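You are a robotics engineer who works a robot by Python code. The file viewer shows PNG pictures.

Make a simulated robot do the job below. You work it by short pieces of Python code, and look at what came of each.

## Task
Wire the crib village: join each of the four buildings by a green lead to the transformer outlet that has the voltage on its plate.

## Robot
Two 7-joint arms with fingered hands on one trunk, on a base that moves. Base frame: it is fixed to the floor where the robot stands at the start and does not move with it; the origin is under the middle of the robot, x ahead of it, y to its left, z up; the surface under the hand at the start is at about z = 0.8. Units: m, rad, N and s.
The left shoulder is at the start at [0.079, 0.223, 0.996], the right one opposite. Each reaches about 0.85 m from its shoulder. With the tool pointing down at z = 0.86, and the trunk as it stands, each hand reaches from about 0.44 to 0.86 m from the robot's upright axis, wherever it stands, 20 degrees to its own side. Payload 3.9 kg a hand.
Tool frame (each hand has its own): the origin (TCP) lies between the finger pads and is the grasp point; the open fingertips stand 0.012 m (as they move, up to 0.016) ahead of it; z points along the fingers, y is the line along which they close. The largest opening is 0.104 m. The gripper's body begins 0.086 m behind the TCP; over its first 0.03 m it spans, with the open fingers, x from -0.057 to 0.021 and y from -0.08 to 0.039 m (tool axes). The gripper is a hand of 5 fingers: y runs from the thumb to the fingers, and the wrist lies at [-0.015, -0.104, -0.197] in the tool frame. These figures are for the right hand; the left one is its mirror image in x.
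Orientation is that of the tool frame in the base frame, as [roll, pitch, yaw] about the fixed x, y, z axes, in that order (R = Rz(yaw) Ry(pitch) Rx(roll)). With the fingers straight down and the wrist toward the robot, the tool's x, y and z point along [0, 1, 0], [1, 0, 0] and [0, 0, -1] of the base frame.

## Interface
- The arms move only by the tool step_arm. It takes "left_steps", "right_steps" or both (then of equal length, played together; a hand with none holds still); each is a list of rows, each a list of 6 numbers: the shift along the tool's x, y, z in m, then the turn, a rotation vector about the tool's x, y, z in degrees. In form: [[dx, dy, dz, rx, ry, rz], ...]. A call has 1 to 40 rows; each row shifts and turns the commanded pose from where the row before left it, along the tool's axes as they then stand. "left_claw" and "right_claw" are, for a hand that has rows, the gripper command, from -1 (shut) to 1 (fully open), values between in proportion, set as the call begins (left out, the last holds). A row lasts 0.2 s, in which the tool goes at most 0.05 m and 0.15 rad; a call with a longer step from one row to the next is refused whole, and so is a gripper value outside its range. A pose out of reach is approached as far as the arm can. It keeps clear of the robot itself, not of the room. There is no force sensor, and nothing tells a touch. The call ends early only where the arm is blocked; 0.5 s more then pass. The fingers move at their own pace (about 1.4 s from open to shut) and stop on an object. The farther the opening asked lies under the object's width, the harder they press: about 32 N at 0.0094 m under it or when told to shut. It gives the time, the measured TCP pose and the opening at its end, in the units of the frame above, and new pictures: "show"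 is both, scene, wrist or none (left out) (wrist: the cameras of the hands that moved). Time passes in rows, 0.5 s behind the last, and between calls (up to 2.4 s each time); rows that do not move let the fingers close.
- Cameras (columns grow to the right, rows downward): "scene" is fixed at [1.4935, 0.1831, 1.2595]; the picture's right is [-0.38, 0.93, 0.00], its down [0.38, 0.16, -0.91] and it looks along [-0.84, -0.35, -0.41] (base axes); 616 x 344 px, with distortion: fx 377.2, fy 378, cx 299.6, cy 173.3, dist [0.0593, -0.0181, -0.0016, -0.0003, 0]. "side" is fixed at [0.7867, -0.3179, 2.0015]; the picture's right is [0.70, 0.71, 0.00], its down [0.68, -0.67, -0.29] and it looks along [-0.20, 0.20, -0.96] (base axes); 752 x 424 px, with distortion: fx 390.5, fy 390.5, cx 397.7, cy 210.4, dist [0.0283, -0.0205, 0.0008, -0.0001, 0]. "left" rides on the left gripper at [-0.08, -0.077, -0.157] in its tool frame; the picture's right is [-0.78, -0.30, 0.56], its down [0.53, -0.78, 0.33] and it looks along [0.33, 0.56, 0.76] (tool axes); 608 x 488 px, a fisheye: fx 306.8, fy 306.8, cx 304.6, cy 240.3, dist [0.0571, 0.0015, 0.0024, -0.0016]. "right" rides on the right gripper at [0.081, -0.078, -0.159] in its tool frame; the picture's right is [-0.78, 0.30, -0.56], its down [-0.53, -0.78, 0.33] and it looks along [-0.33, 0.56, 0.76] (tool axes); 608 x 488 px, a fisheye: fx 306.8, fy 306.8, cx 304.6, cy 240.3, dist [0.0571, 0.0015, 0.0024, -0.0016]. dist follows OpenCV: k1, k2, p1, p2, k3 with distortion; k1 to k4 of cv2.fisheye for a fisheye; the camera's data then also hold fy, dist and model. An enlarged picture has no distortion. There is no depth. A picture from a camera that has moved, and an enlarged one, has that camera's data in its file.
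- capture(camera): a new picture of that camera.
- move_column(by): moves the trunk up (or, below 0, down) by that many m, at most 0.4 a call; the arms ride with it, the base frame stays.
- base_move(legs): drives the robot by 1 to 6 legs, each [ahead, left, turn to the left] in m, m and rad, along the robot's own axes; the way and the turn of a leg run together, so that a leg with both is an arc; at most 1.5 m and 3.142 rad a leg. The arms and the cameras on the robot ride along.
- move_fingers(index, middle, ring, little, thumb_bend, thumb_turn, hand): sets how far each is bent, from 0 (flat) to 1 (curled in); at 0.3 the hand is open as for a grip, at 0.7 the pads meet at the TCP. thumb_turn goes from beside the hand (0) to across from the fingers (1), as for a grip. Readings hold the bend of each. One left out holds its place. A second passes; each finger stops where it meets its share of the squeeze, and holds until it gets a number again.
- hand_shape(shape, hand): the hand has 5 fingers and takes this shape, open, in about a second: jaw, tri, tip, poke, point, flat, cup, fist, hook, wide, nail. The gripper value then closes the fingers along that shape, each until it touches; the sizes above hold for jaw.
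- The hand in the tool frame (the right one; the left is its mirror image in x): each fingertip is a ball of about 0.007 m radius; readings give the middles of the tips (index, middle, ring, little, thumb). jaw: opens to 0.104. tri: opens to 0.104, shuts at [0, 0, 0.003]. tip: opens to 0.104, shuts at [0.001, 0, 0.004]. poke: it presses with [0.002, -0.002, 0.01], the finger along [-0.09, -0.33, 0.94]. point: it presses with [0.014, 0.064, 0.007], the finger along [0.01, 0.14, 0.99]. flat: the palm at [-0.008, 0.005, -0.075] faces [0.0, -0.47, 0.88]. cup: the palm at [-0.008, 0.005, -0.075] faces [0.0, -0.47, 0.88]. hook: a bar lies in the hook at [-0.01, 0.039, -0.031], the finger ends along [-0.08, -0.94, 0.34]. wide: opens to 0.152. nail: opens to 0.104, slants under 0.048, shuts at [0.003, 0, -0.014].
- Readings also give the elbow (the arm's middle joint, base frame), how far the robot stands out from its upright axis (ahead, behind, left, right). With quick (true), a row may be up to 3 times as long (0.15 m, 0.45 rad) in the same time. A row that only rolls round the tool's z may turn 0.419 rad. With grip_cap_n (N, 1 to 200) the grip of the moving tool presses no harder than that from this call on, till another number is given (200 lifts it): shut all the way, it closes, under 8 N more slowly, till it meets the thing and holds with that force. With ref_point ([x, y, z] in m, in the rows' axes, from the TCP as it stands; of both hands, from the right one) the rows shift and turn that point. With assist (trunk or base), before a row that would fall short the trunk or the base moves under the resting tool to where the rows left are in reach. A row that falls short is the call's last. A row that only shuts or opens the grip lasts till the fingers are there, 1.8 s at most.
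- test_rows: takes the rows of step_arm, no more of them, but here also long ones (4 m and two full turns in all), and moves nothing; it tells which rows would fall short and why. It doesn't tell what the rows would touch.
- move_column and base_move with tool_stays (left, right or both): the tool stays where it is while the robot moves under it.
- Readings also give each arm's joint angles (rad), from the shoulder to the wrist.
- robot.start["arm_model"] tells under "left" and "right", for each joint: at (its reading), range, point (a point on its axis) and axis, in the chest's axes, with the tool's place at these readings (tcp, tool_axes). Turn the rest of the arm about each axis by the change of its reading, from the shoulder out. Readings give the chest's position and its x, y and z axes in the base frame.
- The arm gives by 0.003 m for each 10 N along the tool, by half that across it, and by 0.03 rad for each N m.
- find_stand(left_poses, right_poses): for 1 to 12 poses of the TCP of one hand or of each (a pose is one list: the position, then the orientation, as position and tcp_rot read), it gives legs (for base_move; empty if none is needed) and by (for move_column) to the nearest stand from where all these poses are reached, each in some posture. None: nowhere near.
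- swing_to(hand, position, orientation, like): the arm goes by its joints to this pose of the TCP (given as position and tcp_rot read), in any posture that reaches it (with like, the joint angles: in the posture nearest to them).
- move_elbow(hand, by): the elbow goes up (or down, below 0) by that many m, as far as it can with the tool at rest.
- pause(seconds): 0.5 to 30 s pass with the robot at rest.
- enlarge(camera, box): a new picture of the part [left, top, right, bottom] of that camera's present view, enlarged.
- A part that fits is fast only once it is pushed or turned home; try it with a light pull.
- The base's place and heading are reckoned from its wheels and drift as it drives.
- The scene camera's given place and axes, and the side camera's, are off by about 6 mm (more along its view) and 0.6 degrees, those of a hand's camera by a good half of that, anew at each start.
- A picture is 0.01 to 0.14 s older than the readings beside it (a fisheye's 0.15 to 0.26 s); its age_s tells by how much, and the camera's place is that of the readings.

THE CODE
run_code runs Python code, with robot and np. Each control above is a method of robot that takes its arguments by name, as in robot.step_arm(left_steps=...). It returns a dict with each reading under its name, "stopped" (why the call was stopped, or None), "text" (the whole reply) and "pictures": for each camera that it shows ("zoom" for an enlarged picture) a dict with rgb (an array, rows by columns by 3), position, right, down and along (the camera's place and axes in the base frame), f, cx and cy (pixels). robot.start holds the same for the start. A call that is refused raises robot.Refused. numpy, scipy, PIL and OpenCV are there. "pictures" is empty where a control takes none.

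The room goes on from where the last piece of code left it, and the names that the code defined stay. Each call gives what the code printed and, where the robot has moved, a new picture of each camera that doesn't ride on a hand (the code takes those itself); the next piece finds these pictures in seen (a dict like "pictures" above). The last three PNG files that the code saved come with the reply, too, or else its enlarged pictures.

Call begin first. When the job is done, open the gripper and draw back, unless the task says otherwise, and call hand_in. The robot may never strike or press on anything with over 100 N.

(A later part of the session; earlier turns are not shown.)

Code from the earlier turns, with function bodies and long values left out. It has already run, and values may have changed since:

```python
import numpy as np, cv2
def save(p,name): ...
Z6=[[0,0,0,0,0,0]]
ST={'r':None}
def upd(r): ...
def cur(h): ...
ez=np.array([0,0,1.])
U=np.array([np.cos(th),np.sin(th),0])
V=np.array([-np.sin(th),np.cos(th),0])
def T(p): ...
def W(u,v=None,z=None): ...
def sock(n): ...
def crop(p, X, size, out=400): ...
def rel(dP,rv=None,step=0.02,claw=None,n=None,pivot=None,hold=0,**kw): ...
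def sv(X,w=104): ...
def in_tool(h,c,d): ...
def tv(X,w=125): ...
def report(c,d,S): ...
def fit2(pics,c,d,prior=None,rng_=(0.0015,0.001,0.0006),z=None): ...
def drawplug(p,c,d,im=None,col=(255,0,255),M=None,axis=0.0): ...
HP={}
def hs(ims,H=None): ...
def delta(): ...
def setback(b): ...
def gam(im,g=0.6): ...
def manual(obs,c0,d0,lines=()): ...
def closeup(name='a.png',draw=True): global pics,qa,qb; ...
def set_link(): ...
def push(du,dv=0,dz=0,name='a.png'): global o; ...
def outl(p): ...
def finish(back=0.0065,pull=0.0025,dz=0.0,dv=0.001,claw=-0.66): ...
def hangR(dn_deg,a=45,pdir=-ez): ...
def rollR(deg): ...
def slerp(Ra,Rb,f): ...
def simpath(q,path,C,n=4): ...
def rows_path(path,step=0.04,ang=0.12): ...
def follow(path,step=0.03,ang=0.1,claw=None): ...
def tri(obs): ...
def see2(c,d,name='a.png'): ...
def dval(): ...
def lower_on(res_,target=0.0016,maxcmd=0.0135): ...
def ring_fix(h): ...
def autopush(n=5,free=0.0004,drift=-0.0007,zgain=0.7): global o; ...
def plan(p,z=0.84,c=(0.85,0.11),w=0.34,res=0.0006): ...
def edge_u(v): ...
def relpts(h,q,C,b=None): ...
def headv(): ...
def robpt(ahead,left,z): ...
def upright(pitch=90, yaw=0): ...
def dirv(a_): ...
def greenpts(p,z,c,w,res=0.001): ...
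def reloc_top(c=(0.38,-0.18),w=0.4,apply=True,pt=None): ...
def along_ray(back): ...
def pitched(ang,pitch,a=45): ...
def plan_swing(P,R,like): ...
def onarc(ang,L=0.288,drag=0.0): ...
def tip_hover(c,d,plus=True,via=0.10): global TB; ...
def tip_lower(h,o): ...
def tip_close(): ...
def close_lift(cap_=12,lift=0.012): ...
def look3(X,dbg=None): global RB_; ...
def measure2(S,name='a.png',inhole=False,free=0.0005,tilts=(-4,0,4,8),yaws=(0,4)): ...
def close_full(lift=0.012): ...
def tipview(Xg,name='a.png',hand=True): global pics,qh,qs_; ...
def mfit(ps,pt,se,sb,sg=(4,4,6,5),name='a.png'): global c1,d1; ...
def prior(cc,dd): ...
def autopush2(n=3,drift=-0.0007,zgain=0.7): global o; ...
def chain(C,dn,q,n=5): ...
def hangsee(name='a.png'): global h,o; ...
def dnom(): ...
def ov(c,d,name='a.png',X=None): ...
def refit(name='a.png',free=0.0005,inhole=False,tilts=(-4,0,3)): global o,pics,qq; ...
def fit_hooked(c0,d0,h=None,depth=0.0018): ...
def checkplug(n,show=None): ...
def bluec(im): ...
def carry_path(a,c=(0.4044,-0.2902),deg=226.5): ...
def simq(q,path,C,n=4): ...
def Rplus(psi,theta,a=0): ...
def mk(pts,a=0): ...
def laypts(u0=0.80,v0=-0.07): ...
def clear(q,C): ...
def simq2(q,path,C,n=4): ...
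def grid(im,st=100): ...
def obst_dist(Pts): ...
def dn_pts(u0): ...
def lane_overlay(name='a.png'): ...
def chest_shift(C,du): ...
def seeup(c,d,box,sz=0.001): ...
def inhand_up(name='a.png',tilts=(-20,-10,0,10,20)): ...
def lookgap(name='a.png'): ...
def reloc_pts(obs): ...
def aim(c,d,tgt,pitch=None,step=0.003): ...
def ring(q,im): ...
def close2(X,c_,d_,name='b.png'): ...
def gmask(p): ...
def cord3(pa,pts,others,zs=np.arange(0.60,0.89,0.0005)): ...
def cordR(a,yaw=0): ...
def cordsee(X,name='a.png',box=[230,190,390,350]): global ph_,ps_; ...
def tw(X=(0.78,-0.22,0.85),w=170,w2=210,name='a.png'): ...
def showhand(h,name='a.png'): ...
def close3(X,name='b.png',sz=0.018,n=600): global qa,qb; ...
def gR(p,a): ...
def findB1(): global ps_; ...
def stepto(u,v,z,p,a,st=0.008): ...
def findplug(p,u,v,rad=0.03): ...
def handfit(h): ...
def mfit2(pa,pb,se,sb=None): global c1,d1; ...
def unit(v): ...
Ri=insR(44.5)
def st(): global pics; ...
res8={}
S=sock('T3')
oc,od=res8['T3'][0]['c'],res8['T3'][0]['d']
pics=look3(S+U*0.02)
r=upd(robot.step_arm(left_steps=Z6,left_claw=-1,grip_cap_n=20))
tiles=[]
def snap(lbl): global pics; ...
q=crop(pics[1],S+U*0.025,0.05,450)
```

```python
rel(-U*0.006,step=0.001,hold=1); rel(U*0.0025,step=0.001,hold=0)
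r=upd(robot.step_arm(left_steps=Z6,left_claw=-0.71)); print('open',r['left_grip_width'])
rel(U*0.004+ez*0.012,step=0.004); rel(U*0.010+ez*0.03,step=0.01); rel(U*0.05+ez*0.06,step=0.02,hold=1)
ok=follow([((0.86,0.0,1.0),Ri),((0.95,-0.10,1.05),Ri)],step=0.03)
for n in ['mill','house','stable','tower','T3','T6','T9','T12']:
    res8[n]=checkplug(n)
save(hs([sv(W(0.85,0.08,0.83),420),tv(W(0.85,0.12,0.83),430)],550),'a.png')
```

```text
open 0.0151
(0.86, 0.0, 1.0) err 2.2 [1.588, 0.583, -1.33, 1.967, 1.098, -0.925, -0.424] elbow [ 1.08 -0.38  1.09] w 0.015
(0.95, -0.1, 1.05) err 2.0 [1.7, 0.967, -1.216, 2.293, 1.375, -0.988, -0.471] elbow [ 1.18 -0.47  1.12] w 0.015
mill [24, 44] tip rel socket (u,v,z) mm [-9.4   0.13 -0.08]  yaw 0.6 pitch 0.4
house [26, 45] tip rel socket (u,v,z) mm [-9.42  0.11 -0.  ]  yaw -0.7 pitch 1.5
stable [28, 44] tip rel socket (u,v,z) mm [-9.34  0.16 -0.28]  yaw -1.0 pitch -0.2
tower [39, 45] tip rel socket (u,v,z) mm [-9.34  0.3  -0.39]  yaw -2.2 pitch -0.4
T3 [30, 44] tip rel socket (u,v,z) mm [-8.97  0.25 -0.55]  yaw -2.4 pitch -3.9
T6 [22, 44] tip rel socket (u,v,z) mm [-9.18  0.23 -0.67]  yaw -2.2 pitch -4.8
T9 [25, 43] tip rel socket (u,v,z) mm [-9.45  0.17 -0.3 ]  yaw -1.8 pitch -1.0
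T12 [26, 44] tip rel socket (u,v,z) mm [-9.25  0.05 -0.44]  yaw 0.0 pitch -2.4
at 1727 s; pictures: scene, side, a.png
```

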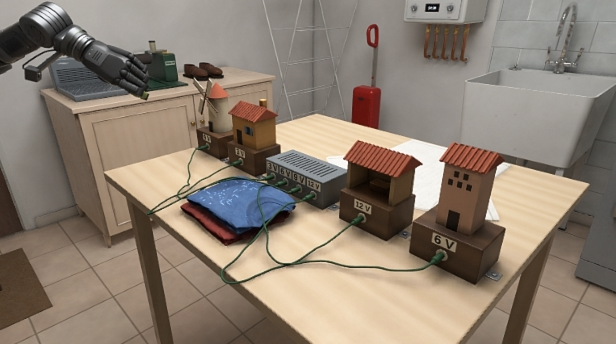

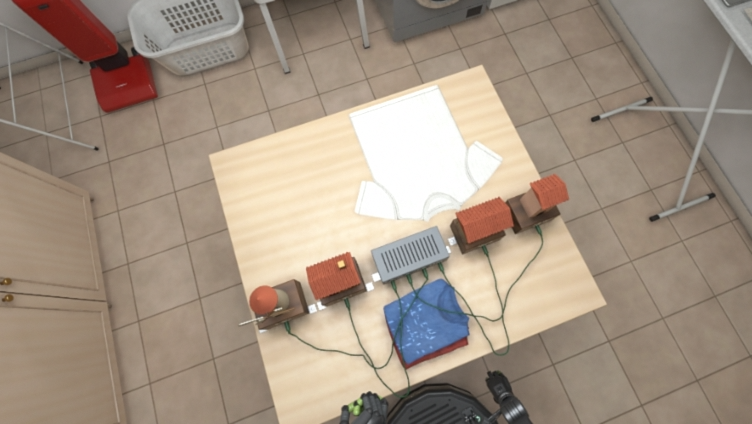

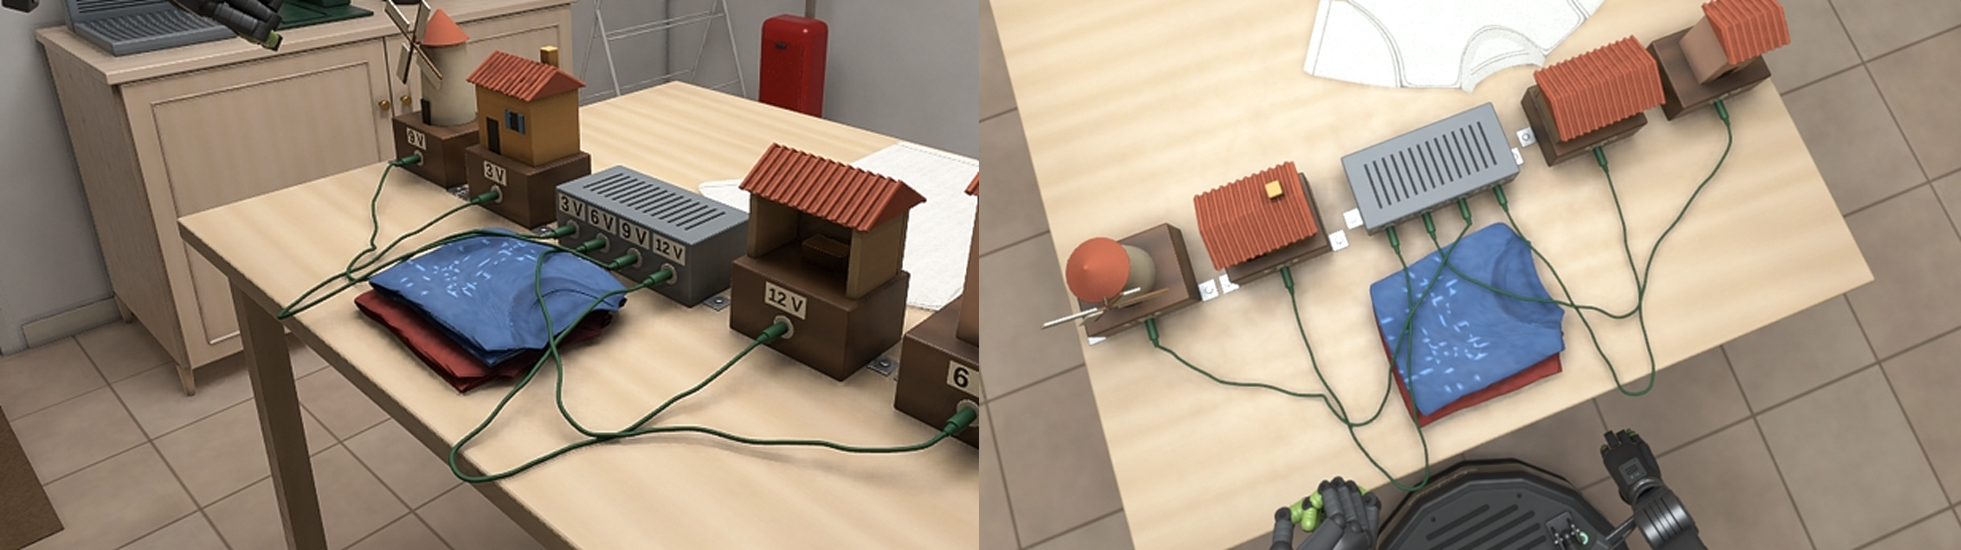

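```python
r=upd(robot.step_arm(left_steps=Z6,left_claw=0.9,grip_cap_n=200))
ok=follow([((1.02,-0.20,1.06),Ri)],step=0.03)
r=upd(robot.pause(seconds=10))
print({k:r[k] for k in r if 'grip_width' in k}, T(cur('left')[0]), T(cur('right')[0]))
for n in ['mill','house','stable','tower','T3','T6','T9','T12']:
    res8[n]=checkplug(n)
save(hs([tv(W(0.9,-0.06,0.81),130),tv(W(0.9,0.33,0.81),130),sv(W(0.9,0.35,0.81),130)],420),'a.png')
s0=robot.start['pictures']['side']['rgb']; s1=robot.capture(camera='side')['pictures']['side']['rgb']
f=lambda a: cv2.resize(a[40:424,190:630],None,fx=2,fy=2,interpolation=cv2.INTER_CUBIC)
save(np.hstack([f(s0),f(s1)]),'b.png')
ims=[]
for n in ['T3','T6','T9']:
    pp=res8[n][1]; q=crop(pp[1],sock(n)+U*0.004,0.025,400); q2=crop(pp[0],sock(n)+U*0.004,0.03,400); ims.append(np.vstack([gam(q['rgb'],0.7),gam(q2['rgb'],0.7)]))
save(np.hstack(ims),'c.png')
```

```text
(1.02, -0.2, 1.06) err 1.4 [1.646, 1.456, -1.073, 2.431, 1.808, -0.918, -0.864] elbow [ 1.33 -0.53  1.11] w 0.0959
{'left_grip_width': 0.0959, 'right_grip_width': 0.1039} [ 1.02   -0.1997  1.0588] [1.2009 0.2997 0.3677]
mill [24, 44] tip rel socket (u,v,z) mm [-9.4   0.13 -0.07]  yaw 0.6 pitch 0.4
house [27, 46] tip rel socket (u,v,z) mm [-9.43  0.08 -0.08]  yaw -0.6 pitch 1.3
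stable [27, 44] tip rel socket (u,v,z) mm [-9.35  0.17 -0.3 ]  yaw -1.1 pitch -0.3
tower [39, 44] tip rel socket (u,v,z) mm [-9.35  0.27 -0.41]  yaw -2.1 pitch -0.4
T3 [29, 44] tip rel socket (u,v,z) mm [-9.    0.27 -0.64]  yaw -2.4 pitch -4.1
T6 [24, 44] tip rel socket (u,v,z) mm [-9.19  0.24 -0.66]  yaw -2.2 pitch -4.7
T9 [24, 43] tip rel socket (u,v,z) mm [-9.44  0.18 -0.29]  yaw -1.8 pitch -0.9
T12 [26, 45] tip rel socket (u,v,z) mm [-9.26  0.04 -0.48]  yaw 0.1 pitch -2.5
at 1740 s; pictures: scene, side, b.png, c.png
```

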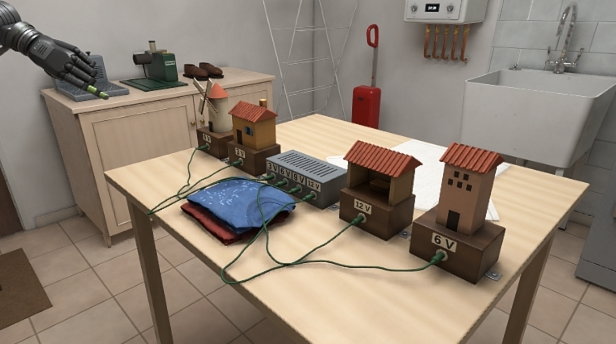

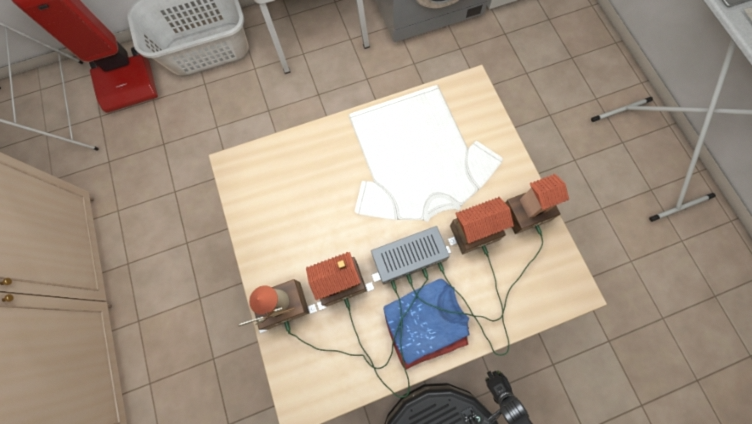

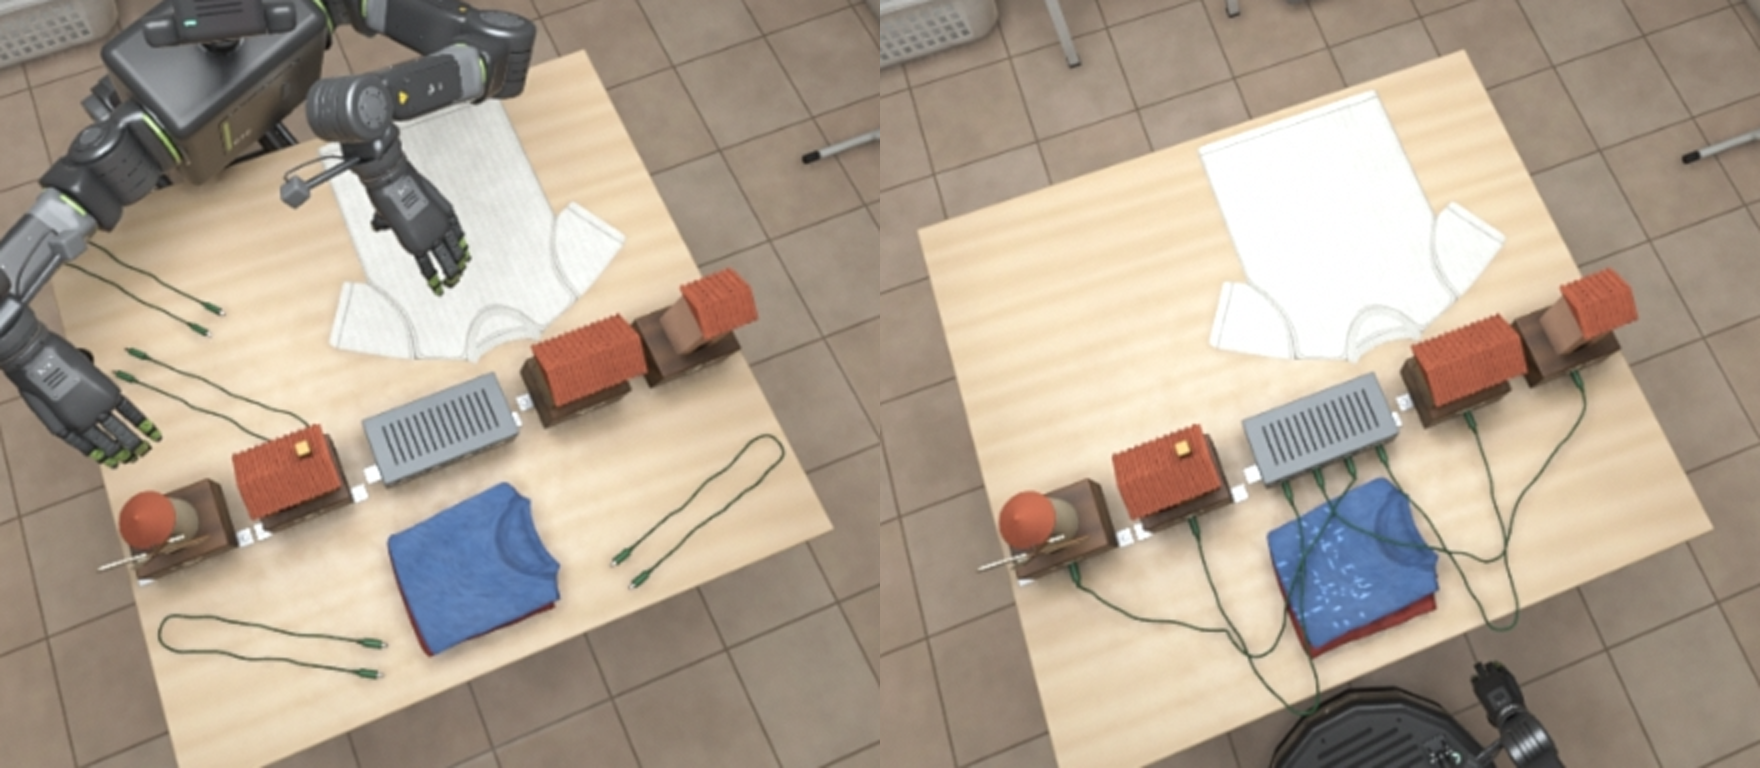

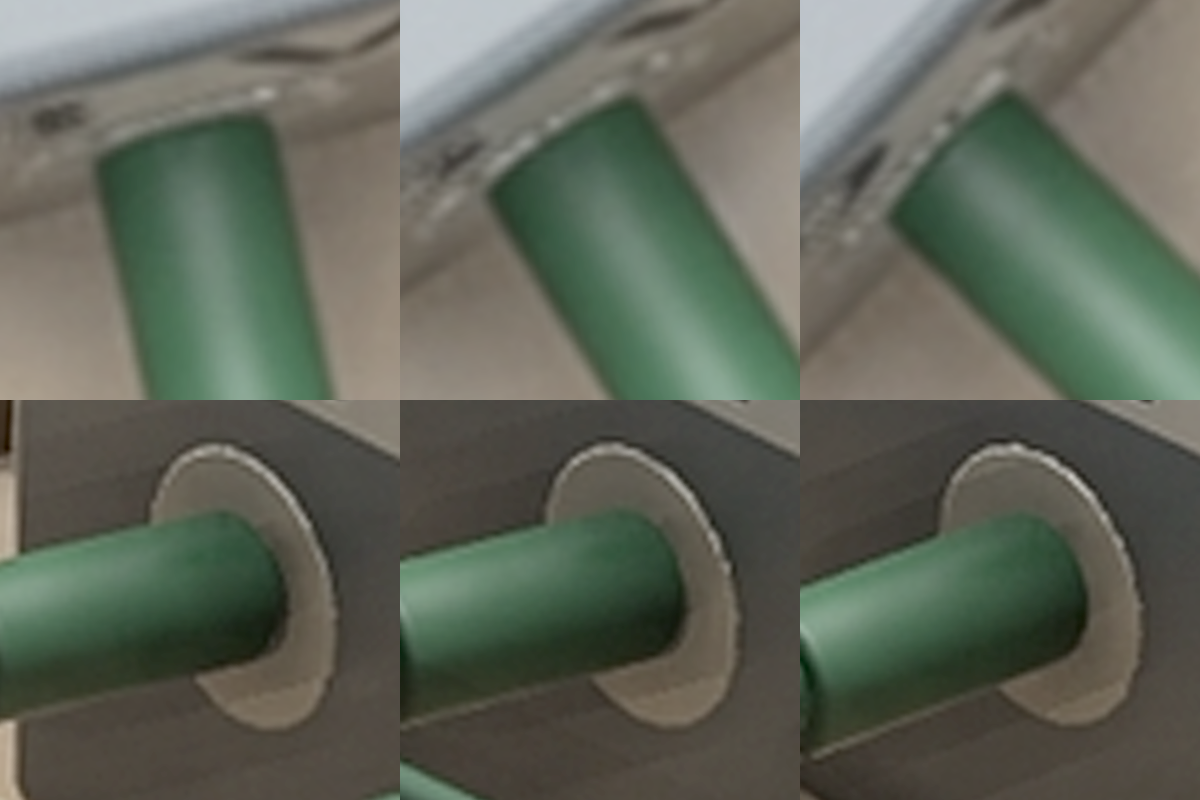

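View /workdir/runs/start0/a.png

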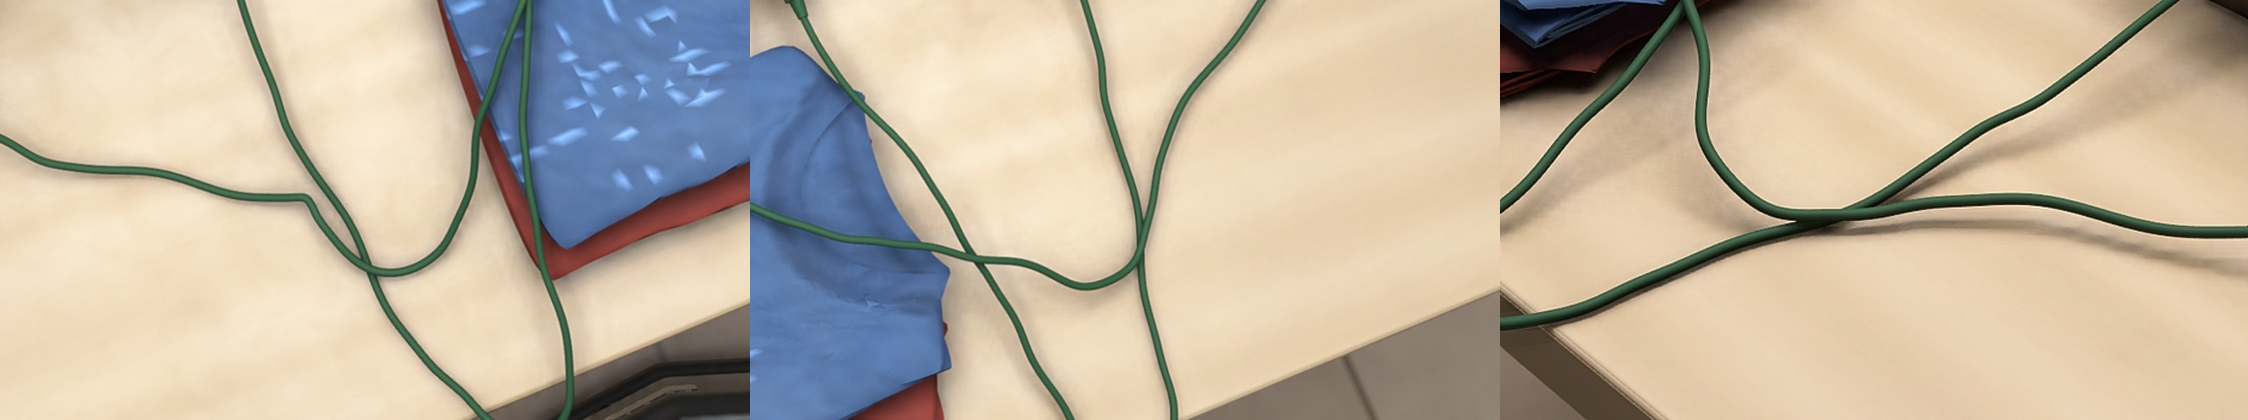

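Request:
hand_in()

```text
Handed in.
```

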